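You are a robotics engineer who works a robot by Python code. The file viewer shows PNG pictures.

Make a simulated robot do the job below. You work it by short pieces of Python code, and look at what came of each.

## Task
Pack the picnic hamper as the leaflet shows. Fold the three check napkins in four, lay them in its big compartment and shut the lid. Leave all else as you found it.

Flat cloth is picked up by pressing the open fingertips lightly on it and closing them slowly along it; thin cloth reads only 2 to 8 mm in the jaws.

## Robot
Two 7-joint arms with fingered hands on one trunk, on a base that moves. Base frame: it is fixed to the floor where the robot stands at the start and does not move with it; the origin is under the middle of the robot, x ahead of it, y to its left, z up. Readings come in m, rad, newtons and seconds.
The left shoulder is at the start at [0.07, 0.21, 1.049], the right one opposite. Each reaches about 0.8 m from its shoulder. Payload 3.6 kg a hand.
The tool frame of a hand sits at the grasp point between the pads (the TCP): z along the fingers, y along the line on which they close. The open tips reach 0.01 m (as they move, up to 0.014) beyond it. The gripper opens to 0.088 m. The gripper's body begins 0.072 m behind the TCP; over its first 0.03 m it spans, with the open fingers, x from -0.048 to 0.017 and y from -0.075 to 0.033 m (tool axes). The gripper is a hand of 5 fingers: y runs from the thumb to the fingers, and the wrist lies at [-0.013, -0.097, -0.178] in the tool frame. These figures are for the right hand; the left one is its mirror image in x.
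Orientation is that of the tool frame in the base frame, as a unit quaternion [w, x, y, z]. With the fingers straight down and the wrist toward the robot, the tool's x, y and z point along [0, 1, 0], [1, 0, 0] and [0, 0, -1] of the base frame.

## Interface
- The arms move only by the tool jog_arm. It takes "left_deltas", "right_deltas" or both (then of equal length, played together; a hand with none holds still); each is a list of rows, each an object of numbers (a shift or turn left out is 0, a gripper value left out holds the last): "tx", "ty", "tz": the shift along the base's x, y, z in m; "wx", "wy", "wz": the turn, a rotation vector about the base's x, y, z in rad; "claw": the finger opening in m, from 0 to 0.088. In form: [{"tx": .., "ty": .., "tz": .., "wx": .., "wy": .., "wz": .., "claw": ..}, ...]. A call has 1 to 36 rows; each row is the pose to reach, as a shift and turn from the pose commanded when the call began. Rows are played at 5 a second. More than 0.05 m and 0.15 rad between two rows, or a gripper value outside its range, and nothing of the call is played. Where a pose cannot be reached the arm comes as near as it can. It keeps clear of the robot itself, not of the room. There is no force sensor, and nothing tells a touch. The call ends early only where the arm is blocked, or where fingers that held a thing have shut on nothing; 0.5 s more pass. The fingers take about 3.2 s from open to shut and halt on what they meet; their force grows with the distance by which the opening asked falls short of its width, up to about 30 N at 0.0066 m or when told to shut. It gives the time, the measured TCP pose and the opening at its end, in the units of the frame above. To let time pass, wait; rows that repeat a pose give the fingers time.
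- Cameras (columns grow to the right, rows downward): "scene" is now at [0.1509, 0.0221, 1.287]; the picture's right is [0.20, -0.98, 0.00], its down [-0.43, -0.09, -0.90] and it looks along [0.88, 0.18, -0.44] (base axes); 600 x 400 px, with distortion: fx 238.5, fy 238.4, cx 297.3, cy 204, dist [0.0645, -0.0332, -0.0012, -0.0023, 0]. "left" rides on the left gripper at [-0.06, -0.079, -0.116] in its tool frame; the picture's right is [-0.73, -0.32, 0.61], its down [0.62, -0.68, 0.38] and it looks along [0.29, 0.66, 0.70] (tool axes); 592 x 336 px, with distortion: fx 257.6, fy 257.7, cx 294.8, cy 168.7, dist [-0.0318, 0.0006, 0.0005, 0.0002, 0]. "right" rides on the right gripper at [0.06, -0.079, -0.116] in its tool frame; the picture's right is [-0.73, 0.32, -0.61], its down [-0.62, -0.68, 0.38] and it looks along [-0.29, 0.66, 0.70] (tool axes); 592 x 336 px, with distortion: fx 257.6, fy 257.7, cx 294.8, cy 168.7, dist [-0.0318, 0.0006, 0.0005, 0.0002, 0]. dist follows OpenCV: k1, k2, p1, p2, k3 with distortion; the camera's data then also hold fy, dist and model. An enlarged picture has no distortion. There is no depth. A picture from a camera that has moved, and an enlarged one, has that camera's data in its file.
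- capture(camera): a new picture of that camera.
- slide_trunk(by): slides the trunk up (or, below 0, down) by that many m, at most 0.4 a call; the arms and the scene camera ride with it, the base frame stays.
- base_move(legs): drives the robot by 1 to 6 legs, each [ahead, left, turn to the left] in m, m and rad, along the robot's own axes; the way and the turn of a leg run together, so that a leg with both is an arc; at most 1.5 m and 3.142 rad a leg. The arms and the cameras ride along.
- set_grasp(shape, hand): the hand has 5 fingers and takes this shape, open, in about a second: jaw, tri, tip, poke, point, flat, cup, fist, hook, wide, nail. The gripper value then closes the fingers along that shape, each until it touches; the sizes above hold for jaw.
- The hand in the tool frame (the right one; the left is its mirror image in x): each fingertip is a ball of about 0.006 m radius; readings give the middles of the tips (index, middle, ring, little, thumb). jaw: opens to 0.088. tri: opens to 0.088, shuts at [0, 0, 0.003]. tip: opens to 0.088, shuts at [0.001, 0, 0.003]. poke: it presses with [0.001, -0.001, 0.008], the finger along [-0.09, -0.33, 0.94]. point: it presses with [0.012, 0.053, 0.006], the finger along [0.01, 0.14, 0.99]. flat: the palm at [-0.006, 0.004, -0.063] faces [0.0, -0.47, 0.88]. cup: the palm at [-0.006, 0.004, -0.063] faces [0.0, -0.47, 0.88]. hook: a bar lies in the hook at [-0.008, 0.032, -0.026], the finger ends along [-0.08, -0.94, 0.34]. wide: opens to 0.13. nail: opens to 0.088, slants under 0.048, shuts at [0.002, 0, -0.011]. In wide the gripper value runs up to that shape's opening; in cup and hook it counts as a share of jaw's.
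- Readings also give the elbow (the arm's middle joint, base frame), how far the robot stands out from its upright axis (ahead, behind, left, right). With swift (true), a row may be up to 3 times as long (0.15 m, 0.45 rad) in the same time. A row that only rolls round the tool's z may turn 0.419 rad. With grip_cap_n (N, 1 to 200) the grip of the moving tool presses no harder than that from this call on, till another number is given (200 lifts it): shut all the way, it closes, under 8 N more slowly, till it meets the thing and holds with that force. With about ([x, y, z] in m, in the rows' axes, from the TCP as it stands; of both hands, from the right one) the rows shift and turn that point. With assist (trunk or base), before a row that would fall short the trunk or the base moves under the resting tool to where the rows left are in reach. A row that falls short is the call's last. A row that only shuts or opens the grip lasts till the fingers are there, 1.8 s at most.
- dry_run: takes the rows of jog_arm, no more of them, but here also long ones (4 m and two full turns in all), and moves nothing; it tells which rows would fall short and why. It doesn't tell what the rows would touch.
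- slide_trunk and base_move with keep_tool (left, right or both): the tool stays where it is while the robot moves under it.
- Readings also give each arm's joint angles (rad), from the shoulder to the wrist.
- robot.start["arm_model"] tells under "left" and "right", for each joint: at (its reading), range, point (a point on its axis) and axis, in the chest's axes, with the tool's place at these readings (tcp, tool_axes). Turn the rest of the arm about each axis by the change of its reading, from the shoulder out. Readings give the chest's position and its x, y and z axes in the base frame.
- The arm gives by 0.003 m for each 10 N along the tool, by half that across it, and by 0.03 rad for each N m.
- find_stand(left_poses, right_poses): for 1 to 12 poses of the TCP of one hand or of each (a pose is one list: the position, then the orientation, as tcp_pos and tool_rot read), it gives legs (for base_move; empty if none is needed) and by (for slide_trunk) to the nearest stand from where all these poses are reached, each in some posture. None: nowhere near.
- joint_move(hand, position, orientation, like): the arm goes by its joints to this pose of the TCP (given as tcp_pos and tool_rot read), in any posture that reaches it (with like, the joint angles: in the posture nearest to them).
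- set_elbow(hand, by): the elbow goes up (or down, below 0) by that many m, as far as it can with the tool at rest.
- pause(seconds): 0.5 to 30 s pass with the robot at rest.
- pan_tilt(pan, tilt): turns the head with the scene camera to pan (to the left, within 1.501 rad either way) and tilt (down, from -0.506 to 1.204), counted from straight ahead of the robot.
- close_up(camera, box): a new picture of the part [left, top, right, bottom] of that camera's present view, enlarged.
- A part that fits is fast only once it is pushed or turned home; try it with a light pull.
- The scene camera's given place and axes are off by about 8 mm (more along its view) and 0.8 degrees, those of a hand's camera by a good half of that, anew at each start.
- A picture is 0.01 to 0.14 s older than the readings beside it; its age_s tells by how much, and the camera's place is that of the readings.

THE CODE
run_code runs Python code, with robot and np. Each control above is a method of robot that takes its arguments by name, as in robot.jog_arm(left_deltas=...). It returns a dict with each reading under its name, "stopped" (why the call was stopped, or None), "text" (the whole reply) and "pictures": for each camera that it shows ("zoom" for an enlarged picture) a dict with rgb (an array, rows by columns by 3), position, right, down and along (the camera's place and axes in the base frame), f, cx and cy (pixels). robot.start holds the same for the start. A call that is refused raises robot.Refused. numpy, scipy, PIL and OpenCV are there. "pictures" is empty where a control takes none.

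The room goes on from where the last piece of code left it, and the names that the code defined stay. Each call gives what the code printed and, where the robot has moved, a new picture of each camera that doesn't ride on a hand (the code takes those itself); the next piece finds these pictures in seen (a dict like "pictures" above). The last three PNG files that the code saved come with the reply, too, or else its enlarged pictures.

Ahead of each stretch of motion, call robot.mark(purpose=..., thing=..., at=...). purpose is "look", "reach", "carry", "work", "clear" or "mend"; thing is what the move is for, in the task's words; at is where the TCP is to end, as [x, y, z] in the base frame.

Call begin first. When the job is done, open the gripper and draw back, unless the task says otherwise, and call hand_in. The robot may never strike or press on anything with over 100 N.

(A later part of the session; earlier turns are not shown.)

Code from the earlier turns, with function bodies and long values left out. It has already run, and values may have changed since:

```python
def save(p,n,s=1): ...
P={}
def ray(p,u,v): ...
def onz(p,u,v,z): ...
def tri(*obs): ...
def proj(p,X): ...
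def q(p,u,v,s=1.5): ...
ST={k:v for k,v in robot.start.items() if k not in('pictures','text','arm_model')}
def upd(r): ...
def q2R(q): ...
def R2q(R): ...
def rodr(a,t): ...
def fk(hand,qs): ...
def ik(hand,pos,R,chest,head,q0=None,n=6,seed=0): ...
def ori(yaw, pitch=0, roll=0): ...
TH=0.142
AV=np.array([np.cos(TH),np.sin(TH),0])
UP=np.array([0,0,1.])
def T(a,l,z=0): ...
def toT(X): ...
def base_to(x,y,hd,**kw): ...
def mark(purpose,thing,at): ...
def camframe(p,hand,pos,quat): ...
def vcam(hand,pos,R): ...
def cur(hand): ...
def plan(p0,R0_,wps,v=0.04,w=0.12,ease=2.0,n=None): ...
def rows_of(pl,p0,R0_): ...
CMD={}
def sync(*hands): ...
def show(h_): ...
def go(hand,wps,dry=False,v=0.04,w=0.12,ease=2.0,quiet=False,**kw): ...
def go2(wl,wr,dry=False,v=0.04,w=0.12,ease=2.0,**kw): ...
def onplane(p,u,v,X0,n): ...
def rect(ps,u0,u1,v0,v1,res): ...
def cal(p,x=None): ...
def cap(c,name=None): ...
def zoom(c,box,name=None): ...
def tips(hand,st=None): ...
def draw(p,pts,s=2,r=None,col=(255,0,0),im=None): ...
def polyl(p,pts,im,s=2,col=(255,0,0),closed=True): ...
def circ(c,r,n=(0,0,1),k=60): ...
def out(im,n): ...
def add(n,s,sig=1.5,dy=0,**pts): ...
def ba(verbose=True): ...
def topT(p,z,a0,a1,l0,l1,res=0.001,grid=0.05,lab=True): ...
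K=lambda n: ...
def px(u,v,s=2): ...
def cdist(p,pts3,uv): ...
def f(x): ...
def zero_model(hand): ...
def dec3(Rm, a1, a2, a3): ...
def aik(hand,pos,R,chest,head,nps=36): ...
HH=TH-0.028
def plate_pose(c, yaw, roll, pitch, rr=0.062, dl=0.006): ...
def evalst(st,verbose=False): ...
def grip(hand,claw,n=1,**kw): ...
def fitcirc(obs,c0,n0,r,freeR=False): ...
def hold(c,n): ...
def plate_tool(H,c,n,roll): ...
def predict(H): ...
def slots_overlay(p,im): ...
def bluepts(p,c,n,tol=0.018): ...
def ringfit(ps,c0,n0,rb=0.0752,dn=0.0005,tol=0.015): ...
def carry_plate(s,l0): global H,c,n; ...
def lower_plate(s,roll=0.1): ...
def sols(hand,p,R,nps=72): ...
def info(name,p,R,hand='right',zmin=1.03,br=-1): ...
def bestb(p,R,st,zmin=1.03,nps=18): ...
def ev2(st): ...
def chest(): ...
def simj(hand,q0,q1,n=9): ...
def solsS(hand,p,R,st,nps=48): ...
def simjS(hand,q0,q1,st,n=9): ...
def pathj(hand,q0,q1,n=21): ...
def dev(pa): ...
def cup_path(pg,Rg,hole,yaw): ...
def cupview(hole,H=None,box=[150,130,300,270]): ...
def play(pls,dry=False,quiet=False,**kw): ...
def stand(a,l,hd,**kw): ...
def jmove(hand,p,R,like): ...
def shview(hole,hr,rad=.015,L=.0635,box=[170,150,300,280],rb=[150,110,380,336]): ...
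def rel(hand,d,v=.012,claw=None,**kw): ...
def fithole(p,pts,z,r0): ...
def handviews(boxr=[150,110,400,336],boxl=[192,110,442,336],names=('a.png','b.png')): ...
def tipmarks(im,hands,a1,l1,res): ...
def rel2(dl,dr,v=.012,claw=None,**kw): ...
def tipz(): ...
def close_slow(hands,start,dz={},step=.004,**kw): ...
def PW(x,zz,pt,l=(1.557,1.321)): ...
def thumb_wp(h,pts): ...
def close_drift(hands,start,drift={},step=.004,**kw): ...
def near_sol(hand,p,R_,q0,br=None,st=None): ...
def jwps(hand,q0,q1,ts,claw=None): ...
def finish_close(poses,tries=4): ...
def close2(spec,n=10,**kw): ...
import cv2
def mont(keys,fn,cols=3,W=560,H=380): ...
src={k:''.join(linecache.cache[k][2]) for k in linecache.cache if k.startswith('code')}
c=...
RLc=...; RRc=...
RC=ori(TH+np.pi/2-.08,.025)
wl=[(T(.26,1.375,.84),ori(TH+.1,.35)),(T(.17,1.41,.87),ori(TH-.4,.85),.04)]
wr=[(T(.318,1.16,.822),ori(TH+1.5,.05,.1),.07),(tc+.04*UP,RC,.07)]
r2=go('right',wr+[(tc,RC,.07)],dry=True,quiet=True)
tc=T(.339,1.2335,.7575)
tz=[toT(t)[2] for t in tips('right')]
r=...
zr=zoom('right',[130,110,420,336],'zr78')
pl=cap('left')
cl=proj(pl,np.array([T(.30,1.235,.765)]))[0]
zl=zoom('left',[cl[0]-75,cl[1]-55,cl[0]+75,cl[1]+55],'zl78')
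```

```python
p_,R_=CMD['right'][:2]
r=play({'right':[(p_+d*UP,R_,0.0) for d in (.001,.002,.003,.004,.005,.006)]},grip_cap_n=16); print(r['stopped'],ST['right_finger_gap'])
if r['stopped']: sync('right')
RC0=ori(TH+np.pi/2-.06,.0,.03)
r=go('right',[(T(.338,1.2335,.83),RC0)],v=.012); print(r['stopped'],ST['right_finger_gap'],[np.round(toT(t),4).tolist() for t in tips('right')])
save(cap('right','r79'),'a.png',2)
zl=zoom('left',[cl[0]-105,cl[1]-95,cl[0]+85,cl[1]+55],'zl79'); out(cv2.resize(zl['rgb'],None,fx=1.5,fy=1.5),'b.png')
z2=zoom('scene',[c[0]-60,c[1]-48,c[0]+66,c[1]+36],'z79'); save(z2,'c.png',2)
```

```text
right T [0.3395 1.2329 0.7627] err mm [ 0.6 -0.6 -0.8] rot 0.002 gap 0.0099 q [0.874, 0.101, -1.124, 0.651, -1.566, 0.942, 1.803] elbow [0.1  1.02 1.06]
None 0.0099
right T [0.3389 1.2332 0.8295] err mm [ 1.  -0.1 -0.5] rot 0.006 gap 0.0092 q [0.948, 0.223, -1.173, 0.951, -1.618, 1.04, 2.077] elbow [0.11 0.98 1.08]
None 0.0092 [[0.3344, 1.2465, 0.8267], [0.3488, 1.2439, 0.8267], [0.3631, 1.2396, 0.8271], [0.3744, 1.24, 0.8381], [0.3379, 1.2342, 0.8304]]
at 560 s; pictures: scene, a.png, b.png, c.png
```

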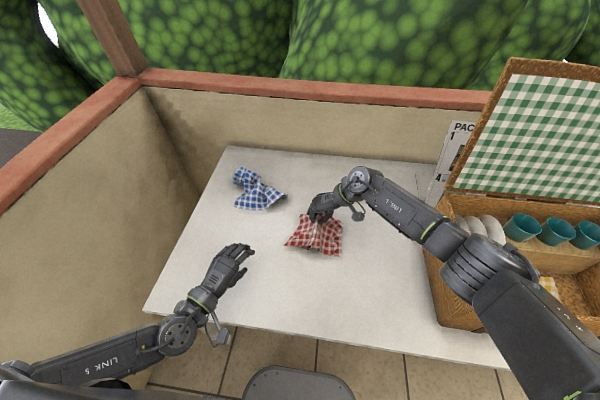

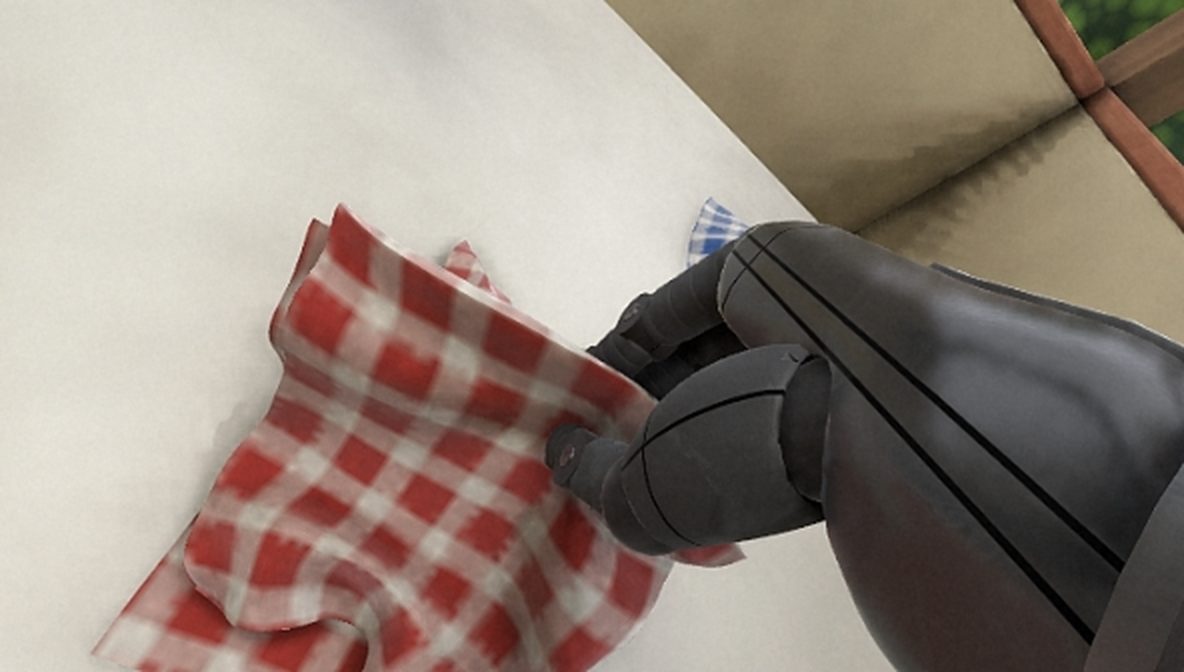

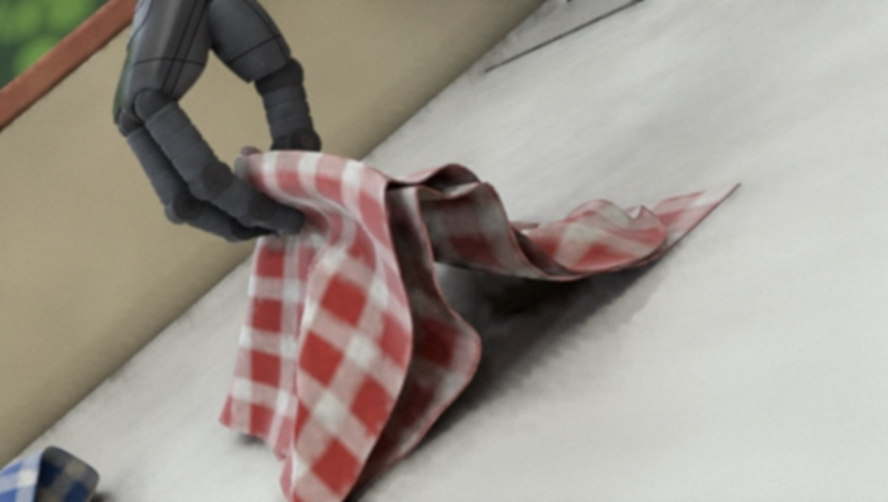

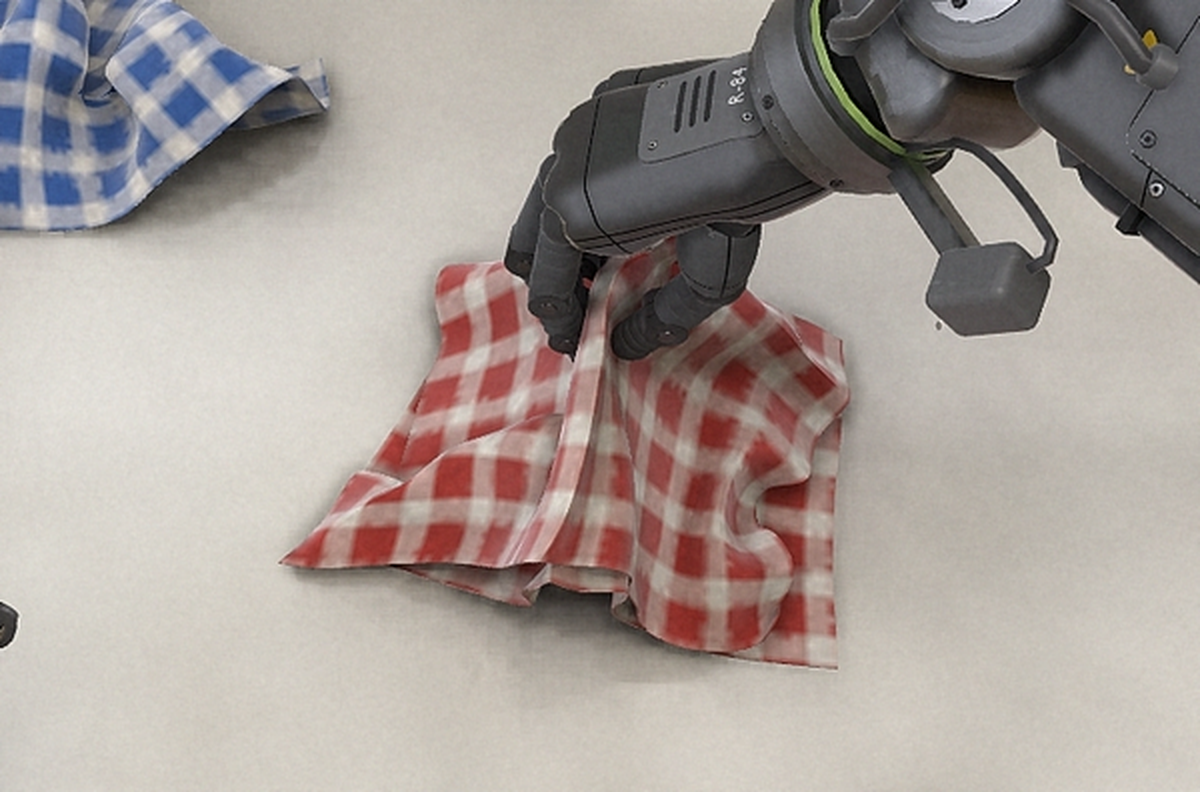

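```python
mark('carry','red check napkin',T(.26,1.2,.96))
wp=[(T(.335,1.2335,.89),RC0,None,.018),(T(.29,1.215,.95),ori(HH+np.pi/2,0,.08),None,.025)]
r=go('right',wp,dry=True,quiet=True); print(r['text'][:40])
if 'every row is in reach' in r['text']:
    r=go('right',wp); print(r['stopped'],ST['right_finger_gap'])
save(cap('right','r80'),'a.png',2)
pl=cap('left'); cl=proj(pl,np.array([T(.28,1.215,.89)]))[0]; print(cl)
zl=zoom('left',[max(0,cl[0]-100),max(0,cl[1]-80),min(592,cl[0]+100),cl[1]+90],'zl80'); out(cv2.resize(zl['rgb'],None,fx=1.5,fy=1.5),'b.png')
p=cap('scene'); c2=proj(p,np.array([T(.28,1.215,.89)]))[0]
z2=zoom('scene',[c2[0]-55,c2[1]-40,c2[0]+55,c2[1]+40],'z80'); save(z2,'c.png',2)
```

```text
dry 9 rows: every row is in reach
right fingertips at the last pose, as now bent (base frame): [[0.788, 1.106, 0.947], [0.802, 1.106, 0.947], [0.816, 1.104, 0.947], [0.829, 1.107, 0.957], [0.794, 1.093, 0.951]]
every row is in reach
right fingertips a
right T [0.2908 1.2146 0.95  ] err mm [ 0.9 -0.3  0. ] rot 0.004 gap 0.0092 q [1.07, 0.48, -1.194, 1.475, -1.55, 1.187, 2.426] elbow [0.11 0.91 1.12]
None 0.0092
[412.1562  75.2083]
at 563 s; pictures: scene, a.png, b.png, c.png
```

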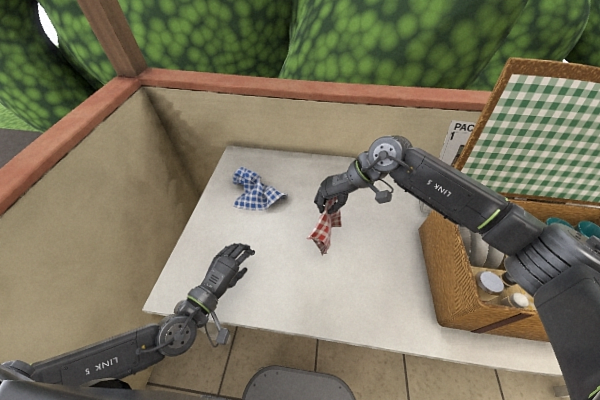

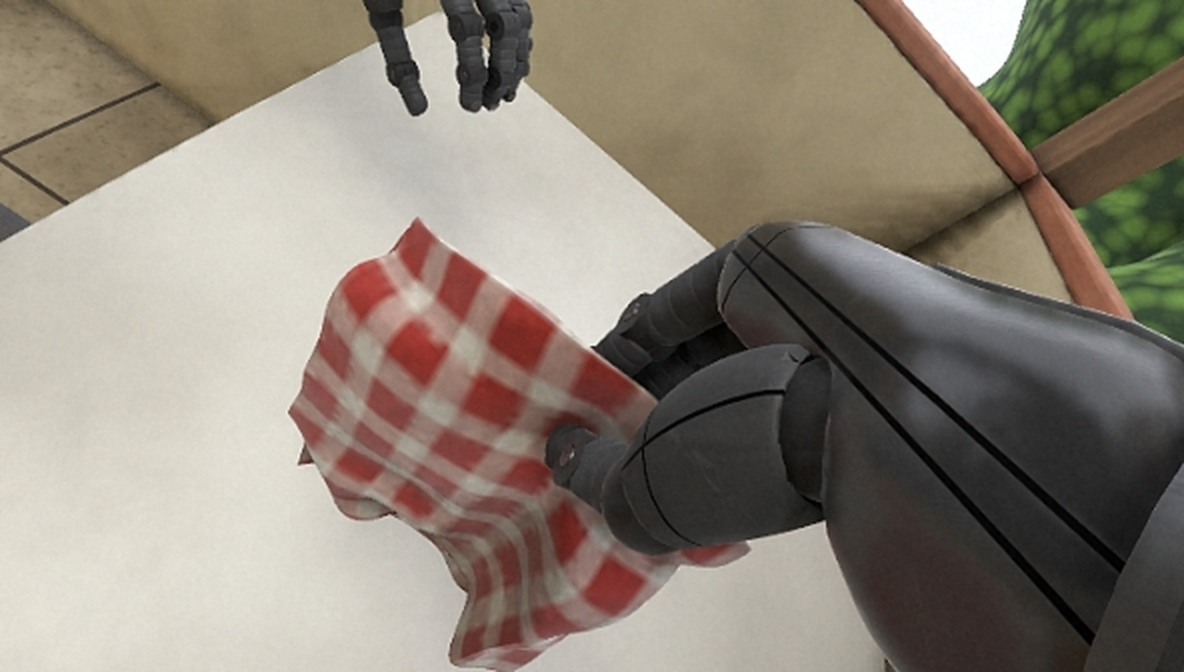

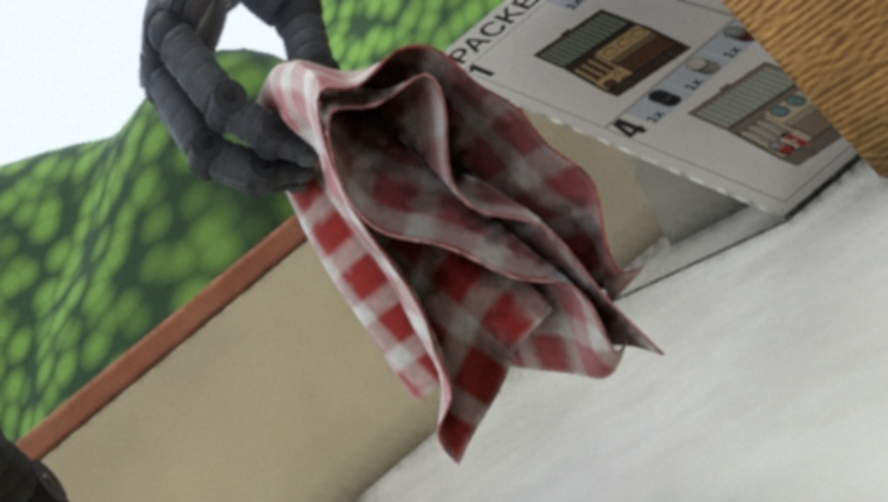

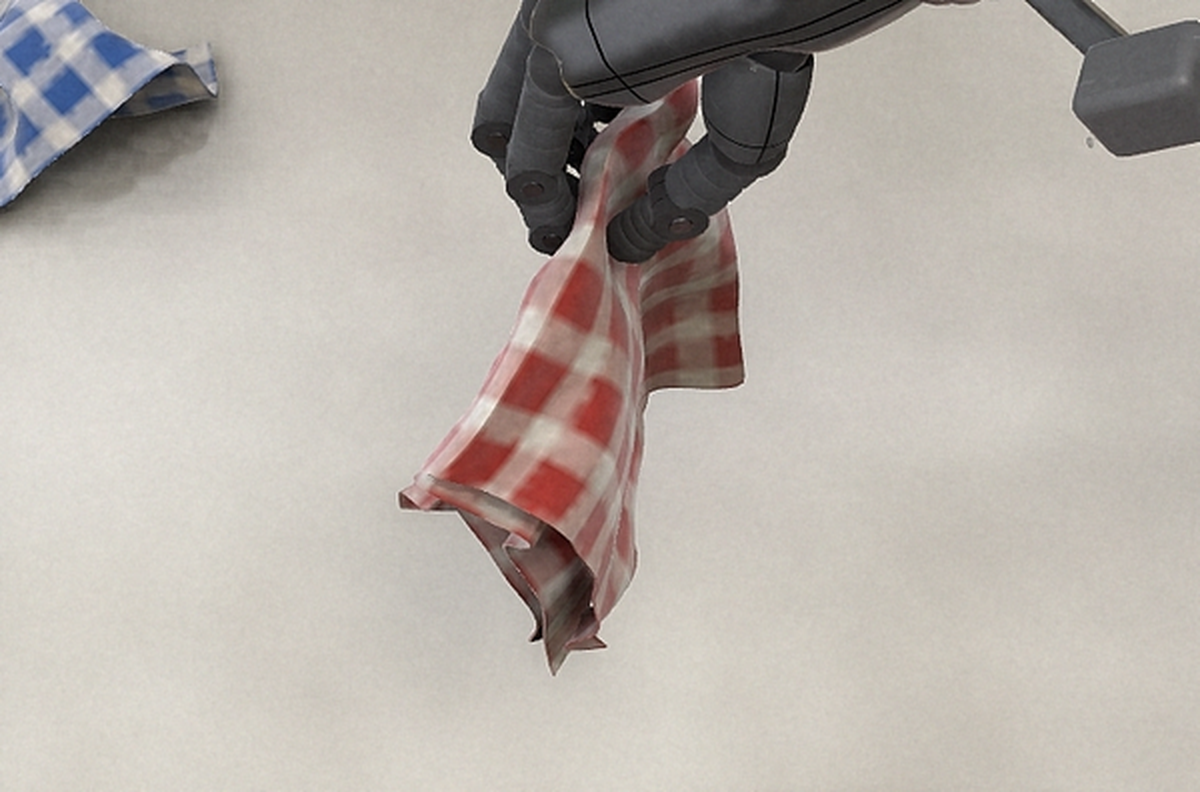

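```python
tcp=toT(cur('right')[0]); print('tcp',tcp)
def t3(*o):
    X,e=tri(*o); return np.round(toT(X)-tcp,3),e
Z,Rr,L=P['z80'],P['r80'],P['zl80']
pl15=lambda u,v: px(u,v,1.5)
print('ridge near',t3((Z,*px(430,477)),(Rr,*px(417,218)),(L,*pl15(320,92))))
print('ridge far',t3((Z,*px(697,85)),(Rr,*px(748,548))))
print('far bottom',t3((Z,*px(745,383)),(Rr,*px(452,660))),t3((Z,*px(745,383)),(Rr,*px(510,671))))
for nm,zz in [('tipA',(552,673)),('tipB',(605,647)),('tipC',(532,640))]:
    for l_ in [(662,353),(640,270),(458,462),(610,376)]:
        print(nm,l_,t3((Z,*px(*zz)),(L,*pl15(*l_))))
for k in ['code137','code138','code139','code140','code141','code142','code143','code144']:
    if 'YH' in src.get(k,'') or 'stand(' in src.get(k,''): print('####',k); print(src[k][:1300])
```

```text
tcp [0.2908 1.2146 0.95  ]
ridge near (array([-0.074,  0.044, -0.008]), [0.0035, 0.0055, 0.0028])
ridge far (array([ 0.048, -0.012,  0.015]), [0.0047, 0.0047])
far bottom (array([ 0.036, -0.046, -0.12 ]), [0.0047, 0.0047]) (array([ 0.068, -0.044, -0.152]), [0.0067, 0.0067])
tipA (662, 353) (array([-0.061,  0.008, -0.128]), [0.0006, 0.0006])
tipA (640, 270) (array([-0.074,  0.009, -0.102]), [0.0012, 0.0012])
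tipA (458, 462) (array([-0.042,  0.035, -0.127]), [0.031, 0.031])
tipA (610, 376) (array([-0.055,  0.013, -0.128]), [0.0064, 0.0064])
tipB (662, 353) (array([-0.047, -0.006, -0.133]), [0.0008, 0.0008])
tipB (640, 270) (array([-0.062, -0.004, -0.105]), [0.0001, 0.0001])
tipB (458, 462) (array([-0.028,  0.023, -0.132]), [0.0346, 0.0346])
tipB (610, 376) (array([-0.041, -0.   , -0.133]), [0.0083, 0.0083])
tipC (662, 353) (array([-0.057,  0.012, -0.127]), [0.0059, 0.0059])
tipC (640, 270) (array([-0.07 ,  0.012, -0.101]), [0.0064, 0.0064])
tipC (458, 462) (array([-0.035,  0.037, -0.128]), [0.0259, 0.0259])
tipC (610, 376) (array([-0.051,  0.016, -0.127]), [0.001, 0.001])
#### code139
RH=ori(HH+np.pi/2+.12,0.0,.10)
w=[(T(0.19,1.40,1.0),RC0),(T(0.195,1.145,1.035),RH)]
r=go('right',w,dry=True,v=.035)
if 'every row is in reach' in r['text']:
    mark('carry','yellow check napkin to the big compartment',T(0.195,0.535,1.12))
    r=go('right',w,v=.035)
    if r['ok']:
        r=upd(robot.slide_trunk(by=0.09)); sync()
        print(toT(cur('right')[0]),ST['right_finger_gap'])
        r=stand(-0.28,0.715,-0.024); show('right'); show('left')
        pr=cap('right','r25'); save(pr,'a.png',2); ps=cap('scene','s25'); save(ps,'b.png',2)

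#### code142
print('ridge far',toT(tri((pr,*px(716,560)),(z,*px(893,80)))[0]).round(3),tri((pr,*px(716,560)),(z,*px(893,80)))[1])
YH=HH+np.pi/2+.25
Q=[(T(.198,.565,1.05),ori(YH,-.05,.1)),(T(.198,.55,.97),ori(YH,-.25,.1)),(T(.198,.535,.91),ori(YH,-.42,.1))]
Q2=[(T(.198,.575,.885),ori(YH,-.3,.1)),(T(.198,.64,.835),ori(YH-.03,0,.12)),(T(.198,.70,.785),ori(YH-.06,.18,.14))]
for p_,R_ in Q+Q2:
    o=[x for x in sols('right',p_,R_,72) if x[1][5]>0 and x[2][2]>1.05 and x[1][0]>0]
    print('   ',toT(p_).round(2),*( (round(o[0][0],2),o[0][1].round(2),toT(o[0][2]).round(2)) if o else ('none',)))
r=go('right',Q+Q2,dry=True,v=.025); print(r['text'][:500])

#### code144
print([np.round(toT(onz(z,*px(604,445),zz)),3) for zz in (.77,.79)])
r=go('right',[(T(.198,.543,.897),ori(YH,-.42,.1)),(T(.198,.585,.882),ori(YH,-.3,.1)),(T(.198,.645,.84),ori(YH-.03,-.05,.12))],v=.016)
z=zoom('scene',[290,180,450,300],'z27'); save(z,'a.png',2)
pr=cap('right','r27'); save(pr,'b.png',2)
at 563 s; pictures: none, as the robot has not moved
```

```python
YH=HH+np.pi/2+.38
wr=[(T(.28,1.16,1.04),ori(HH+np.pi/2+.2,0,.08)),(T(.272,1.115,1.10),ori(YH,0,.08))]
wl=[(T(.19,1.47,.93),ori(TH-.2,.85)),(T(.215,1.54,.99),ori(TH,.8))]
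r=go2(wl,wr,dry=True,v=.03,quiet=True); print(r['text'][:200])
if 'every row is in reach' in r['text']:
    mark('carry','red check napkin to the big compartment',T(.208,.59,1.10))
    r=go2(wl,wr,v=.03)
    if r['ok']:
        r=stand(-0.28,0.715,-0.024); show('right'); show('left')
        save(cap('right','r81'),'a.png',2); ps=cap('scene','s81'); save(ps,'b.png',2)
        c2=proj(ps,np.array([T(.2,.62,.88)]))[0]
        z2=zoom('scene',[c2[0]-85,c2[1]-75,c2[0]+85,c2[1]+50],'z81'); save(z2,'c.png',2)
```

```text
dry 9 rows: every row is in reach
left fingertips at the last pose, as now bent (base frame): [[0.695, 1.403, 1.006], [0.693, 1.417, 1.006], [0.689, 1.43, 1.009], [0.681, 1.442, 1.017], [0.657, 1.402, 0.969]]
right fingertips at the last pose, as now bent (base frame): [[0.78, 1.001, 1.097], [0.793, 1.007, 1.097], [0.807, 1.01, 1.097], [0.818, 1.017, 1.107], [0.79, 0.992, 1.101]]
every row is in reach
left fingertips at the last pose, as now bent (base frame): [[0.695, 1.403, 1.006], [0.693, 1.417, 1.006], [0.689, 1.43, 1.009], [0.681, 1.442, 1.017], [0.657, 1.402, 0.969]]
rig
left T [0.216  1.5391 0.9897] err mm [ 1.1 -0.7 -0.3] rot 0.003 gap 0.0398 q [-0.513, 1.452, -0.349, 2.389, -0.915, -1.018, 2.035] elbow [-0.13  1.76  1.19]
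right T [0.2727 1.1144 1.1   ] err mm [ 0.7 -0.5  0. ] rot 0.005 gap 0.0092 q [1.707, 0.709, -1.674, 1.508, -0.843, 1.37, 1.957] elbow [0.1  0.85 1.28]
base None [0.3056, 0.5168, 0.121] [-0.2753  0.7129]
right T [0.2081 0.581  1.0999] err mm [0. 0. 0.] rot 0.0 gap 0.0092 q [1.707, 0.709, -1.672, 1.508, -0.843, 1.37, 1.957] elbow [0.03 0.32 1.28]
left T [0.1523 1.0065 0.99  ] err mm [0. 0. 0.] rot 0.0 gap 0.0398 q [-0.517, 1.459, -0.349, 2.389, -0.918, -1.021, 2.042] elbow [-0.19  1.22  1.19]
at 571 s; pictures: scene, a.png, b.png, c.png
```

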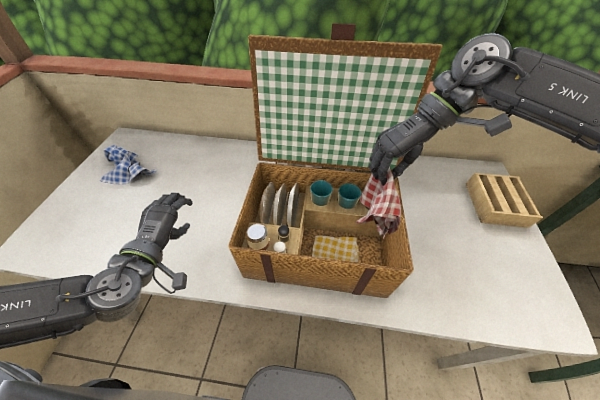

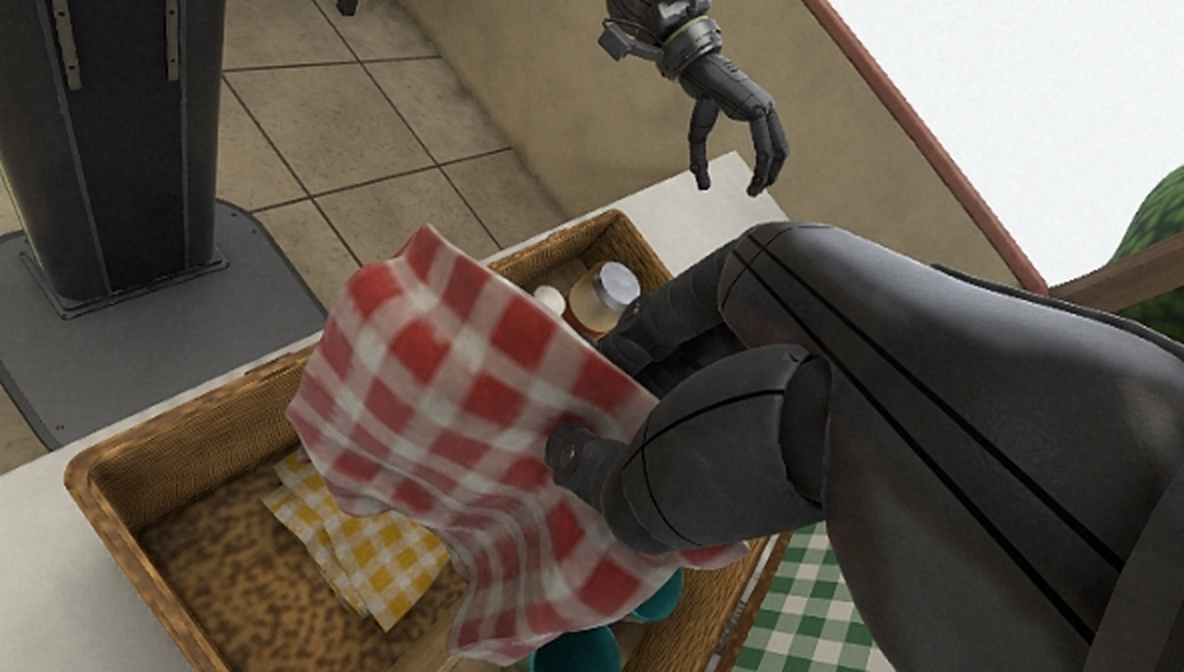

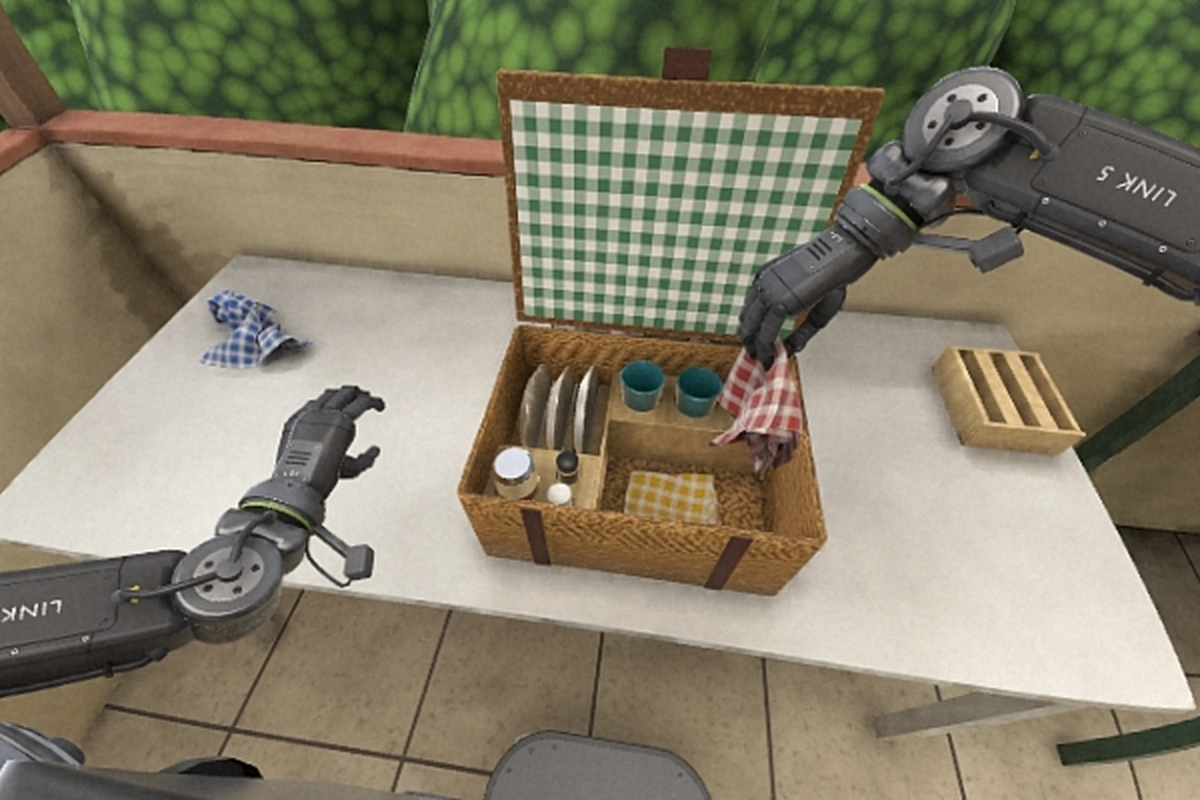

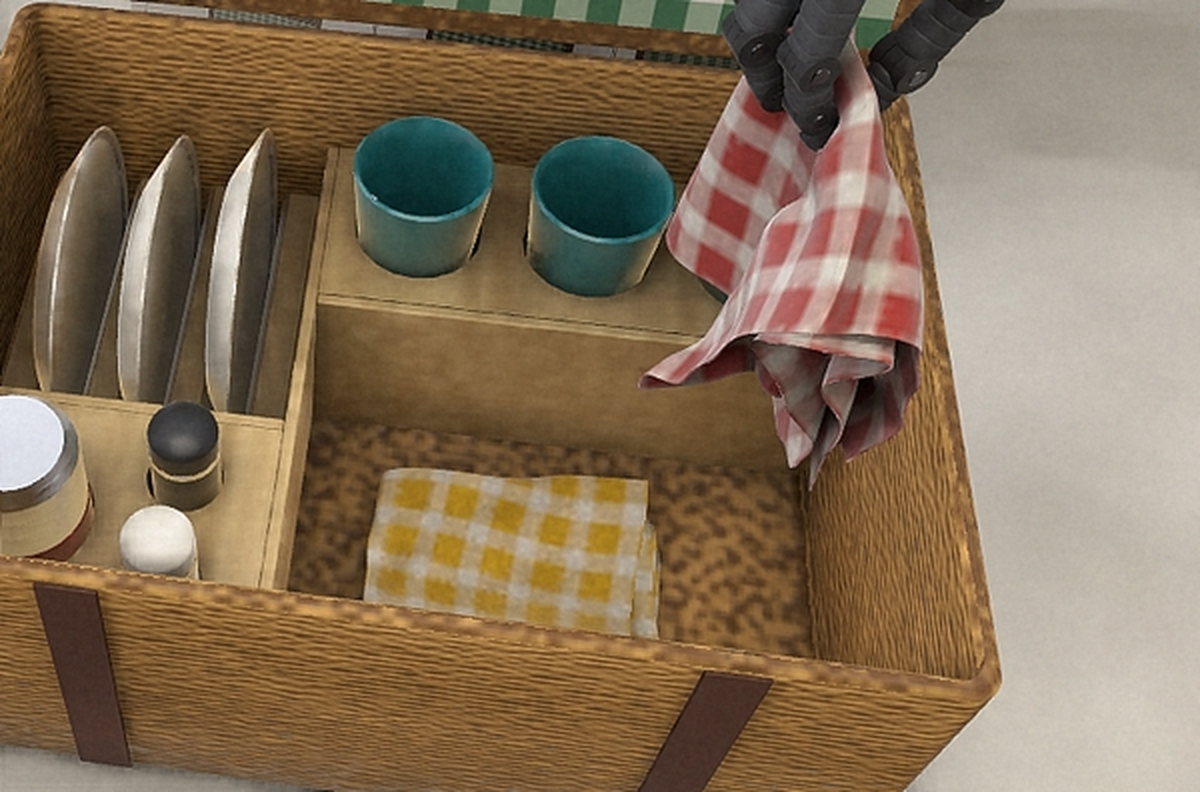

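```python
print('flare corner (before turn)',t3((Z,*px(400,505)),(L,*pl15(458,462))))
print('far-left bottom?',[np.round(toT(onplane(L,*pl15(422,400),T(tcp[0]+da,0,0),AV))-tcp,3) for da in (.03,.05)])
tcp2=toT(cur('right')[0])
for uv_ in [(640,385),(670,240),(793,467),(810,487),(850,462)]:
    print(uv_,[np.round(toT(onz(P['z81'],*px(*uv_),tcp2[2]-d))-tcp2,3).tolist() for d in (.11,.125)])
pl=cap('left','l81'); save(pl,'a.png',2)
for nm,Q in [('left',[(T(.208,.575,1.0),ori(YH,-.2,.08)),(T(.208,.55,.905),ori(YH,-.4,.08)),(T(.208,.62,.885),ori(YH,-.25,.08)),(T(.208,.705,.795),ori(YH-.08,.12,.08))]),
 ('right',[(T(.208,.66,1.02),ori(YH,.1,.08)),(T(.208,.705,.905),ori(YH,.2,.08)),(T(.208,.65,.88),ori(YH,.05,.08)),(T(.208,.595,.795),ori(YH-.08,-.3,.08))])]:
    r=go('right',Q,dry=True,v=.025,quiet=True); print(nm,r['text'][:200])
```

```text
flare corner (before turn) (array([-0.016,  0.056, -0.123]), [0.0013, 0.0013])
far-left bottom? [array([ 0.03 ,  0.024, -0.105]), array([ 0.05 ,  0.013, -0.108])]
(640, 385) [[-0.033, 0.048, -0.11], [-0.023, 0.045, -0.125]]
(670, 240) [[0.036, 0.035, -0.11], [0.048, 0.032, -0.125]]
(793, 467) [[-0.061, -0.003, -0.11], [-0.051, -0.008, -0.125]]
(810, 487) [[-0.068, -0.008, -0.11], [-0.059, -0.013, -0.125]]
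(850, 462) [[-0.056, -0.023, -0.11], [-0.047, -0.028, -0.125]]
dry 18 rows: every row is in reach
right fingertips at the last pose, as now bent (base frame): [[0.775, 0.588, 0.794], [0.788, 0.593, 0.794], [0.802, 0.595, 0.793], [0.814, 0.6, 0.803], [0.783, 0.577, 0.796]]
left every row is in reach
right fingertips at the last pose, as now bent (base frame): [[0.775, 0.588, 0.794], [0.788, 0.593, 0.794], [0.802, 0.595, 0.793], [0.814, 0.6, 0.803], [0.783, 0.577, 0.796]]
dry 19 rows: every row is in reach
right fingertips at the last pose, as now bent (base frame): [[0.791, 0.478, 0.788], [0.804, 0.483, 0.789], [0.819, 0.485, 0.79], [0.829, 0.494, 0.799], [0.799, 0.469, 0.796]]
right every row is in reach
right fingertips at the last pose, as now bent (base frame): [[0.791, 0.478, 0.788], [0.804, 0.483, 0.789], [0.819, 0.485, 0.79], [0.829, 0.494, 0.799], [0.799, 0.469, 0.796]]
at 571 s; pictures: scene, a.png
```

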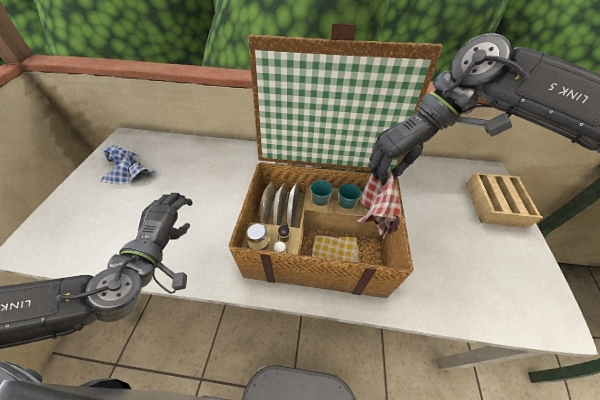

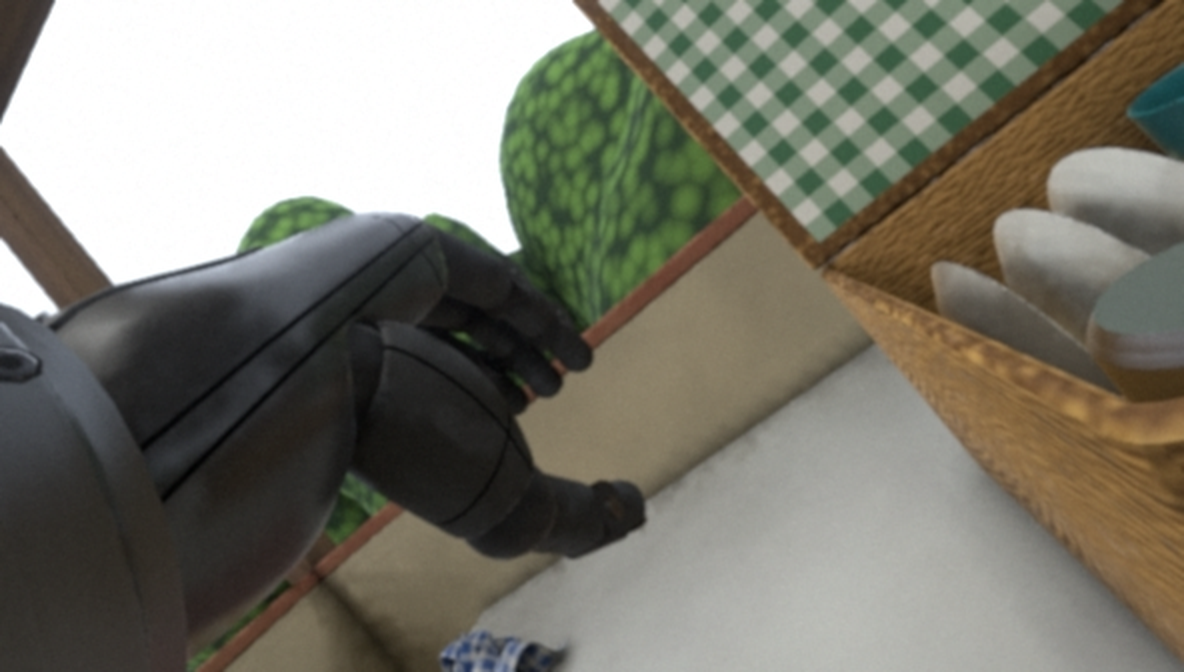

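```python
Q=[(T(.208,.567,1.04),ori(YH,-.1,.08)),(T(.208,.552,.97),ori(YH,-.3,.08)),(T(.208,.54,.915),ori(YH,-.42,.08)),(T(.208,.543,.895),ori(YH,-.42,.08))]
r=go('right',Q,dry=True,v=.025,quiet=True); print(r['text'][:200])
if 'every row is in reach' in r['text']:
    mark('carry','red check napkin into the big compartment',T(.208,.703,.797))
    r=go('right',Q,v=.025)
    save(cap('right','r82'),'a.png',2)
    c2=proj(cap('scene'),np.array([T(.2,.62,.83)]))[0]
    z2=zoom('scene',[c2[0]-60,c2[1]-50,c2[0]+66,c2[1]+34],'z82'); save(z2,'c.png',2)
```

```text
dry 11 rows: every row is in reach
right fingertips at the last pose, as now bent (base frame): [[0.798, 0.425, 0.887], [0.811, 0.431, 0.887], [0.825, 0.434, 0.889], [0.834, 0.445, 0.898], [0.806, 0.417, 0.896]]
every row is in reach
right fingertips at the last pose, as now bent (base frame): [[0.798, 0.425, 0.887], [0.811, 0.431, 0.887], [0.825, 0.434, 0.889], [0.834, 0.445, 0.898], [0.806, 0.417, 0.896]]
right T [0.2083 0.5436 0.8951] err mm [0.2 0.6 0.1] rot 0.006 gap 0.0092 q [1.585, 0.565, -2.077, 1.517, -1.262, 1.021, 2.046] elbow [0.06 0.35 1.23]
at 575 s; pictures: scene, a.png, c.png
```

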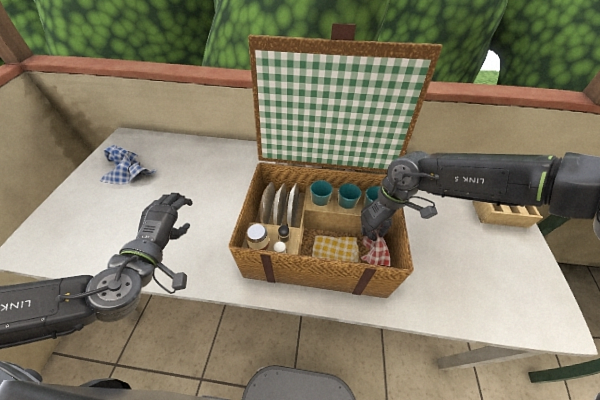

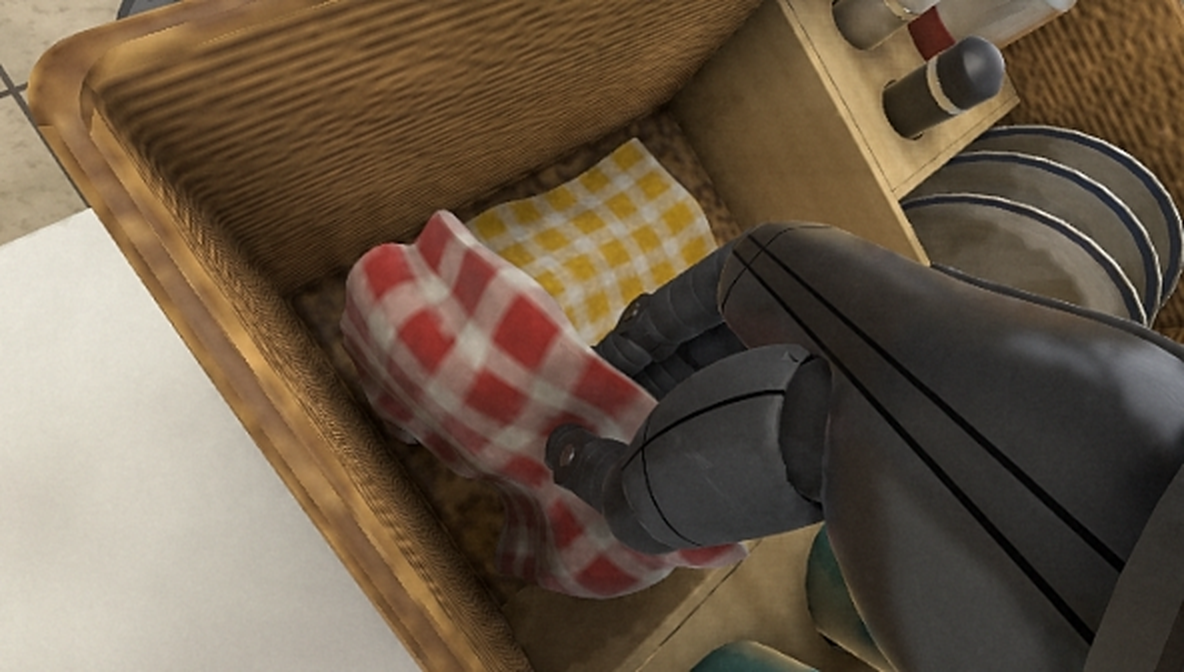

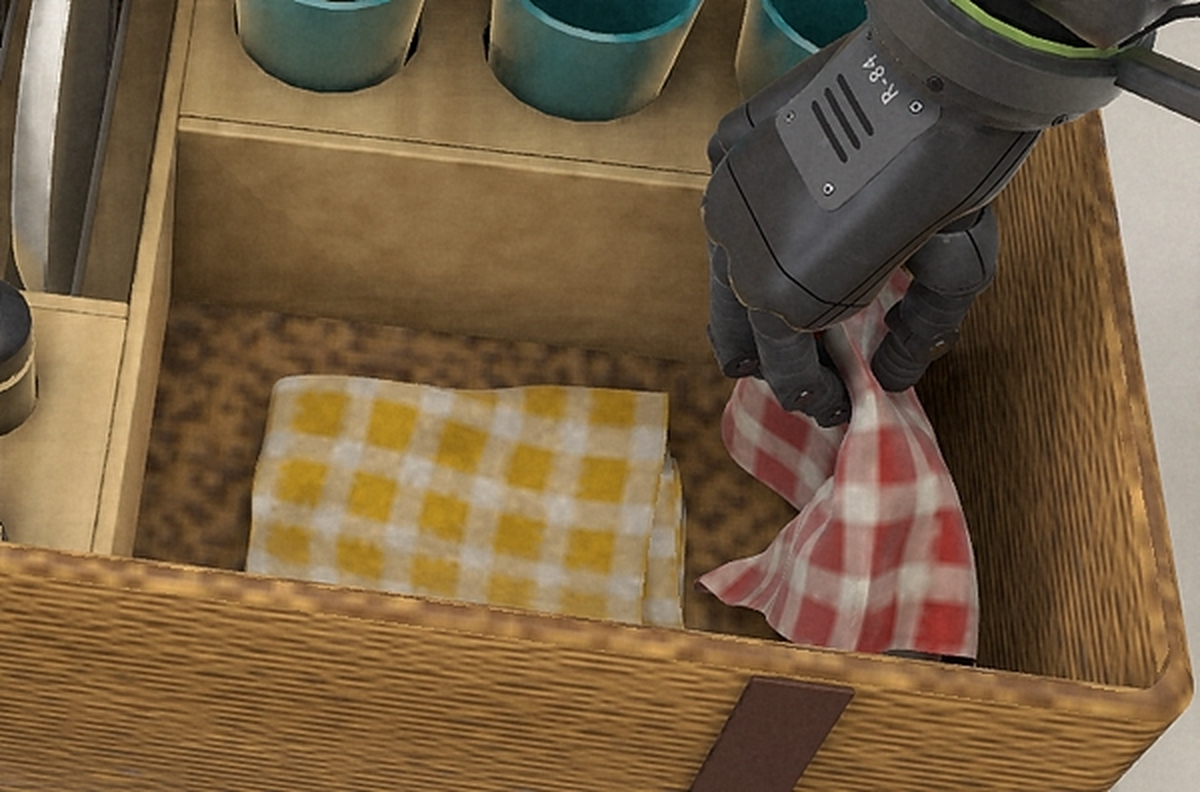

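```python
Q=[(T(.208,.562,.895),ori(YH,-.42,.07)),(T(.208,.582,.883),ori(YH,-.38,.06)),(T(.208,.632,.87),ori(YH-.02,-.2,.06))]
r=go('right',Q,dry=True,v=.015,quiet=True); print(r['text'][:30])
if 'every row is in reach' in r['text']:
    r=go('right',Q,v=.015)
    save(cap('right','r83'),'a.png',2)
    z2=zoom('scene',[c2[0]-60,c2[1]-50,c2[0]+66,c2[1]+34],'z83'); save(z2,'c.png',2)
```

```text
dry 9 rows: every row is in reach
right fingertips at the last pose, as now bent (base frame): [[0.785, 0.515, 0.865], [0.798, 0.52, 0.865], [0.812, 0.523, 0.866], [0.822, 0.532, 0.876], [0.793, 0.505, 0.871]]
every row is in reach
right fi
right T [0.2078 0.6326 0.8698] err mm [-0.3  0.5 -0.2] rot 0.002 gap 0.0092 q [1.424, 0.438, -1.944, 1.37, -1.138, 0.948, 1.96] elbow [0.07 0.39 1.19]
at 578 s; pictures: scene, a.png, c.png
```

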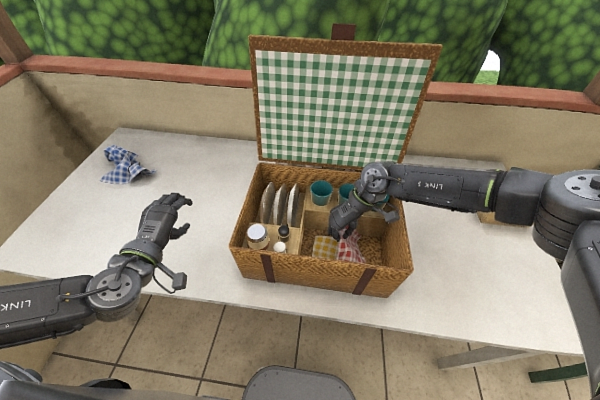

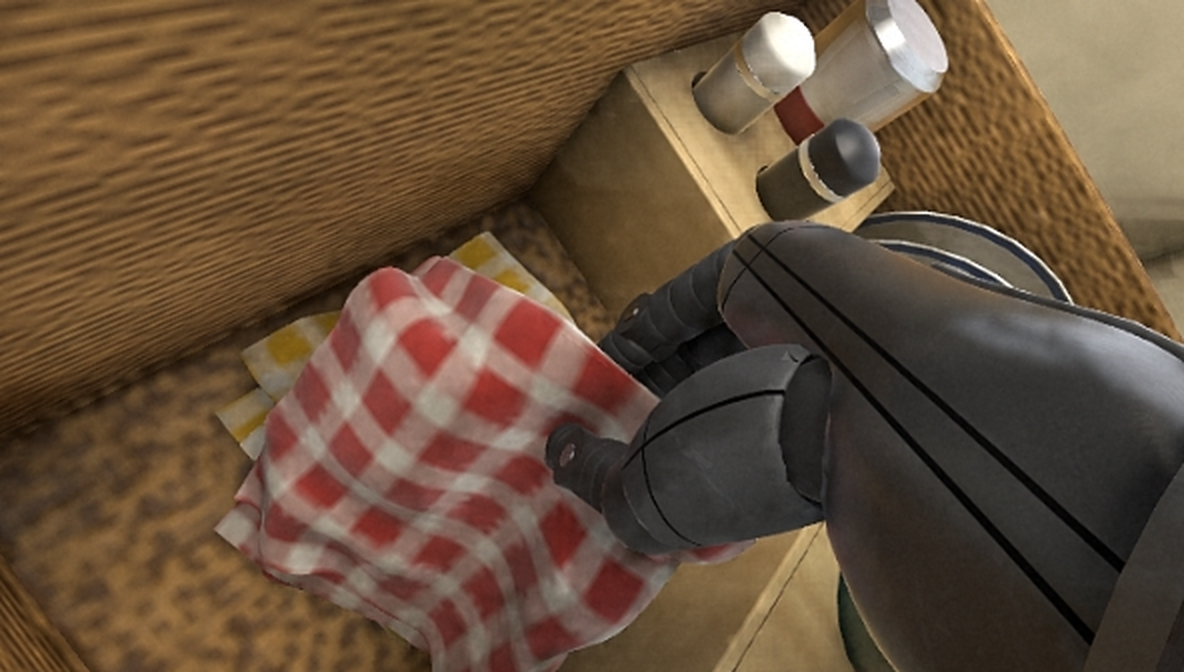

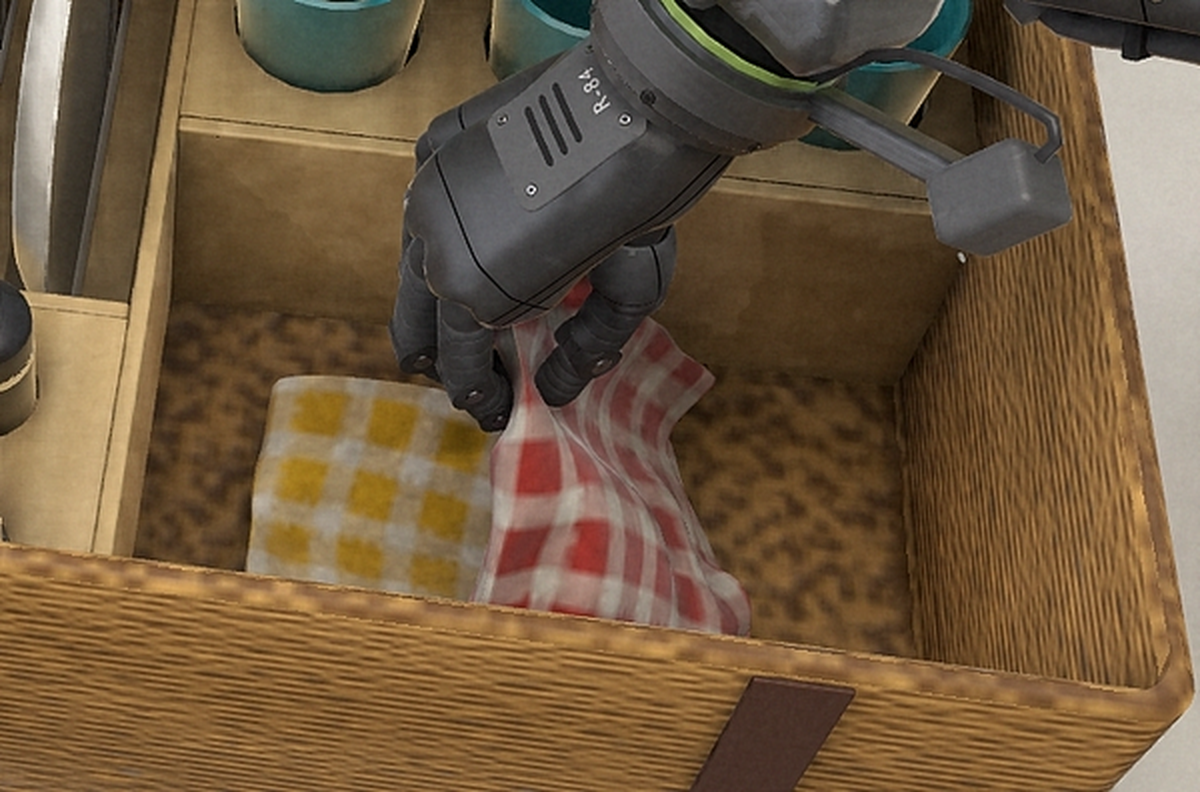

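```python
Q=[(T(.207,.672,.846),ori(YH-.04,-.04,.07)),(T(.206,.697,.817),ori(YH-.07,.06,.08)),(T(.205,.705,.794),ori(YH-.1,.14,.08))]
r=go('right',Q,dry=True,v=.015,quiet=True); print(r['text'][:30])
if 'every row is in reach' in r['text']:
    r=go('right',Q,v=.015)
    save(cap('right','r84'),'a.png',2)
    z2=zoom('scene',[c2[0]-60,c2[1]-50,c2[0]+66,c2[1]+34],'z84'); save(z2,'c.png',2)
```

```text
dry 10 rows: every row is in reach
right fingertips at the last pose, as now bent (base frame): [[0.772, 0.588, 0.793], [0.785, 0.593, 0.793], [0.8, 0.594, 0.792], [0.812, 0.599, 0.802], [0.78, 0.577, 0.795]]
every row is in reach
right fi
right T [0.205  0.706  0.7942] err mm [-0.2  1.   0.2] rot 0.005 gap 0.0092 q [1.082, 0.26, -1.716, 0.932, -0.892, 0.955, 1.578] elbow [0.05 0.44 1.1 ]
at 581 s; pictures: scene, a.png, c.png
```

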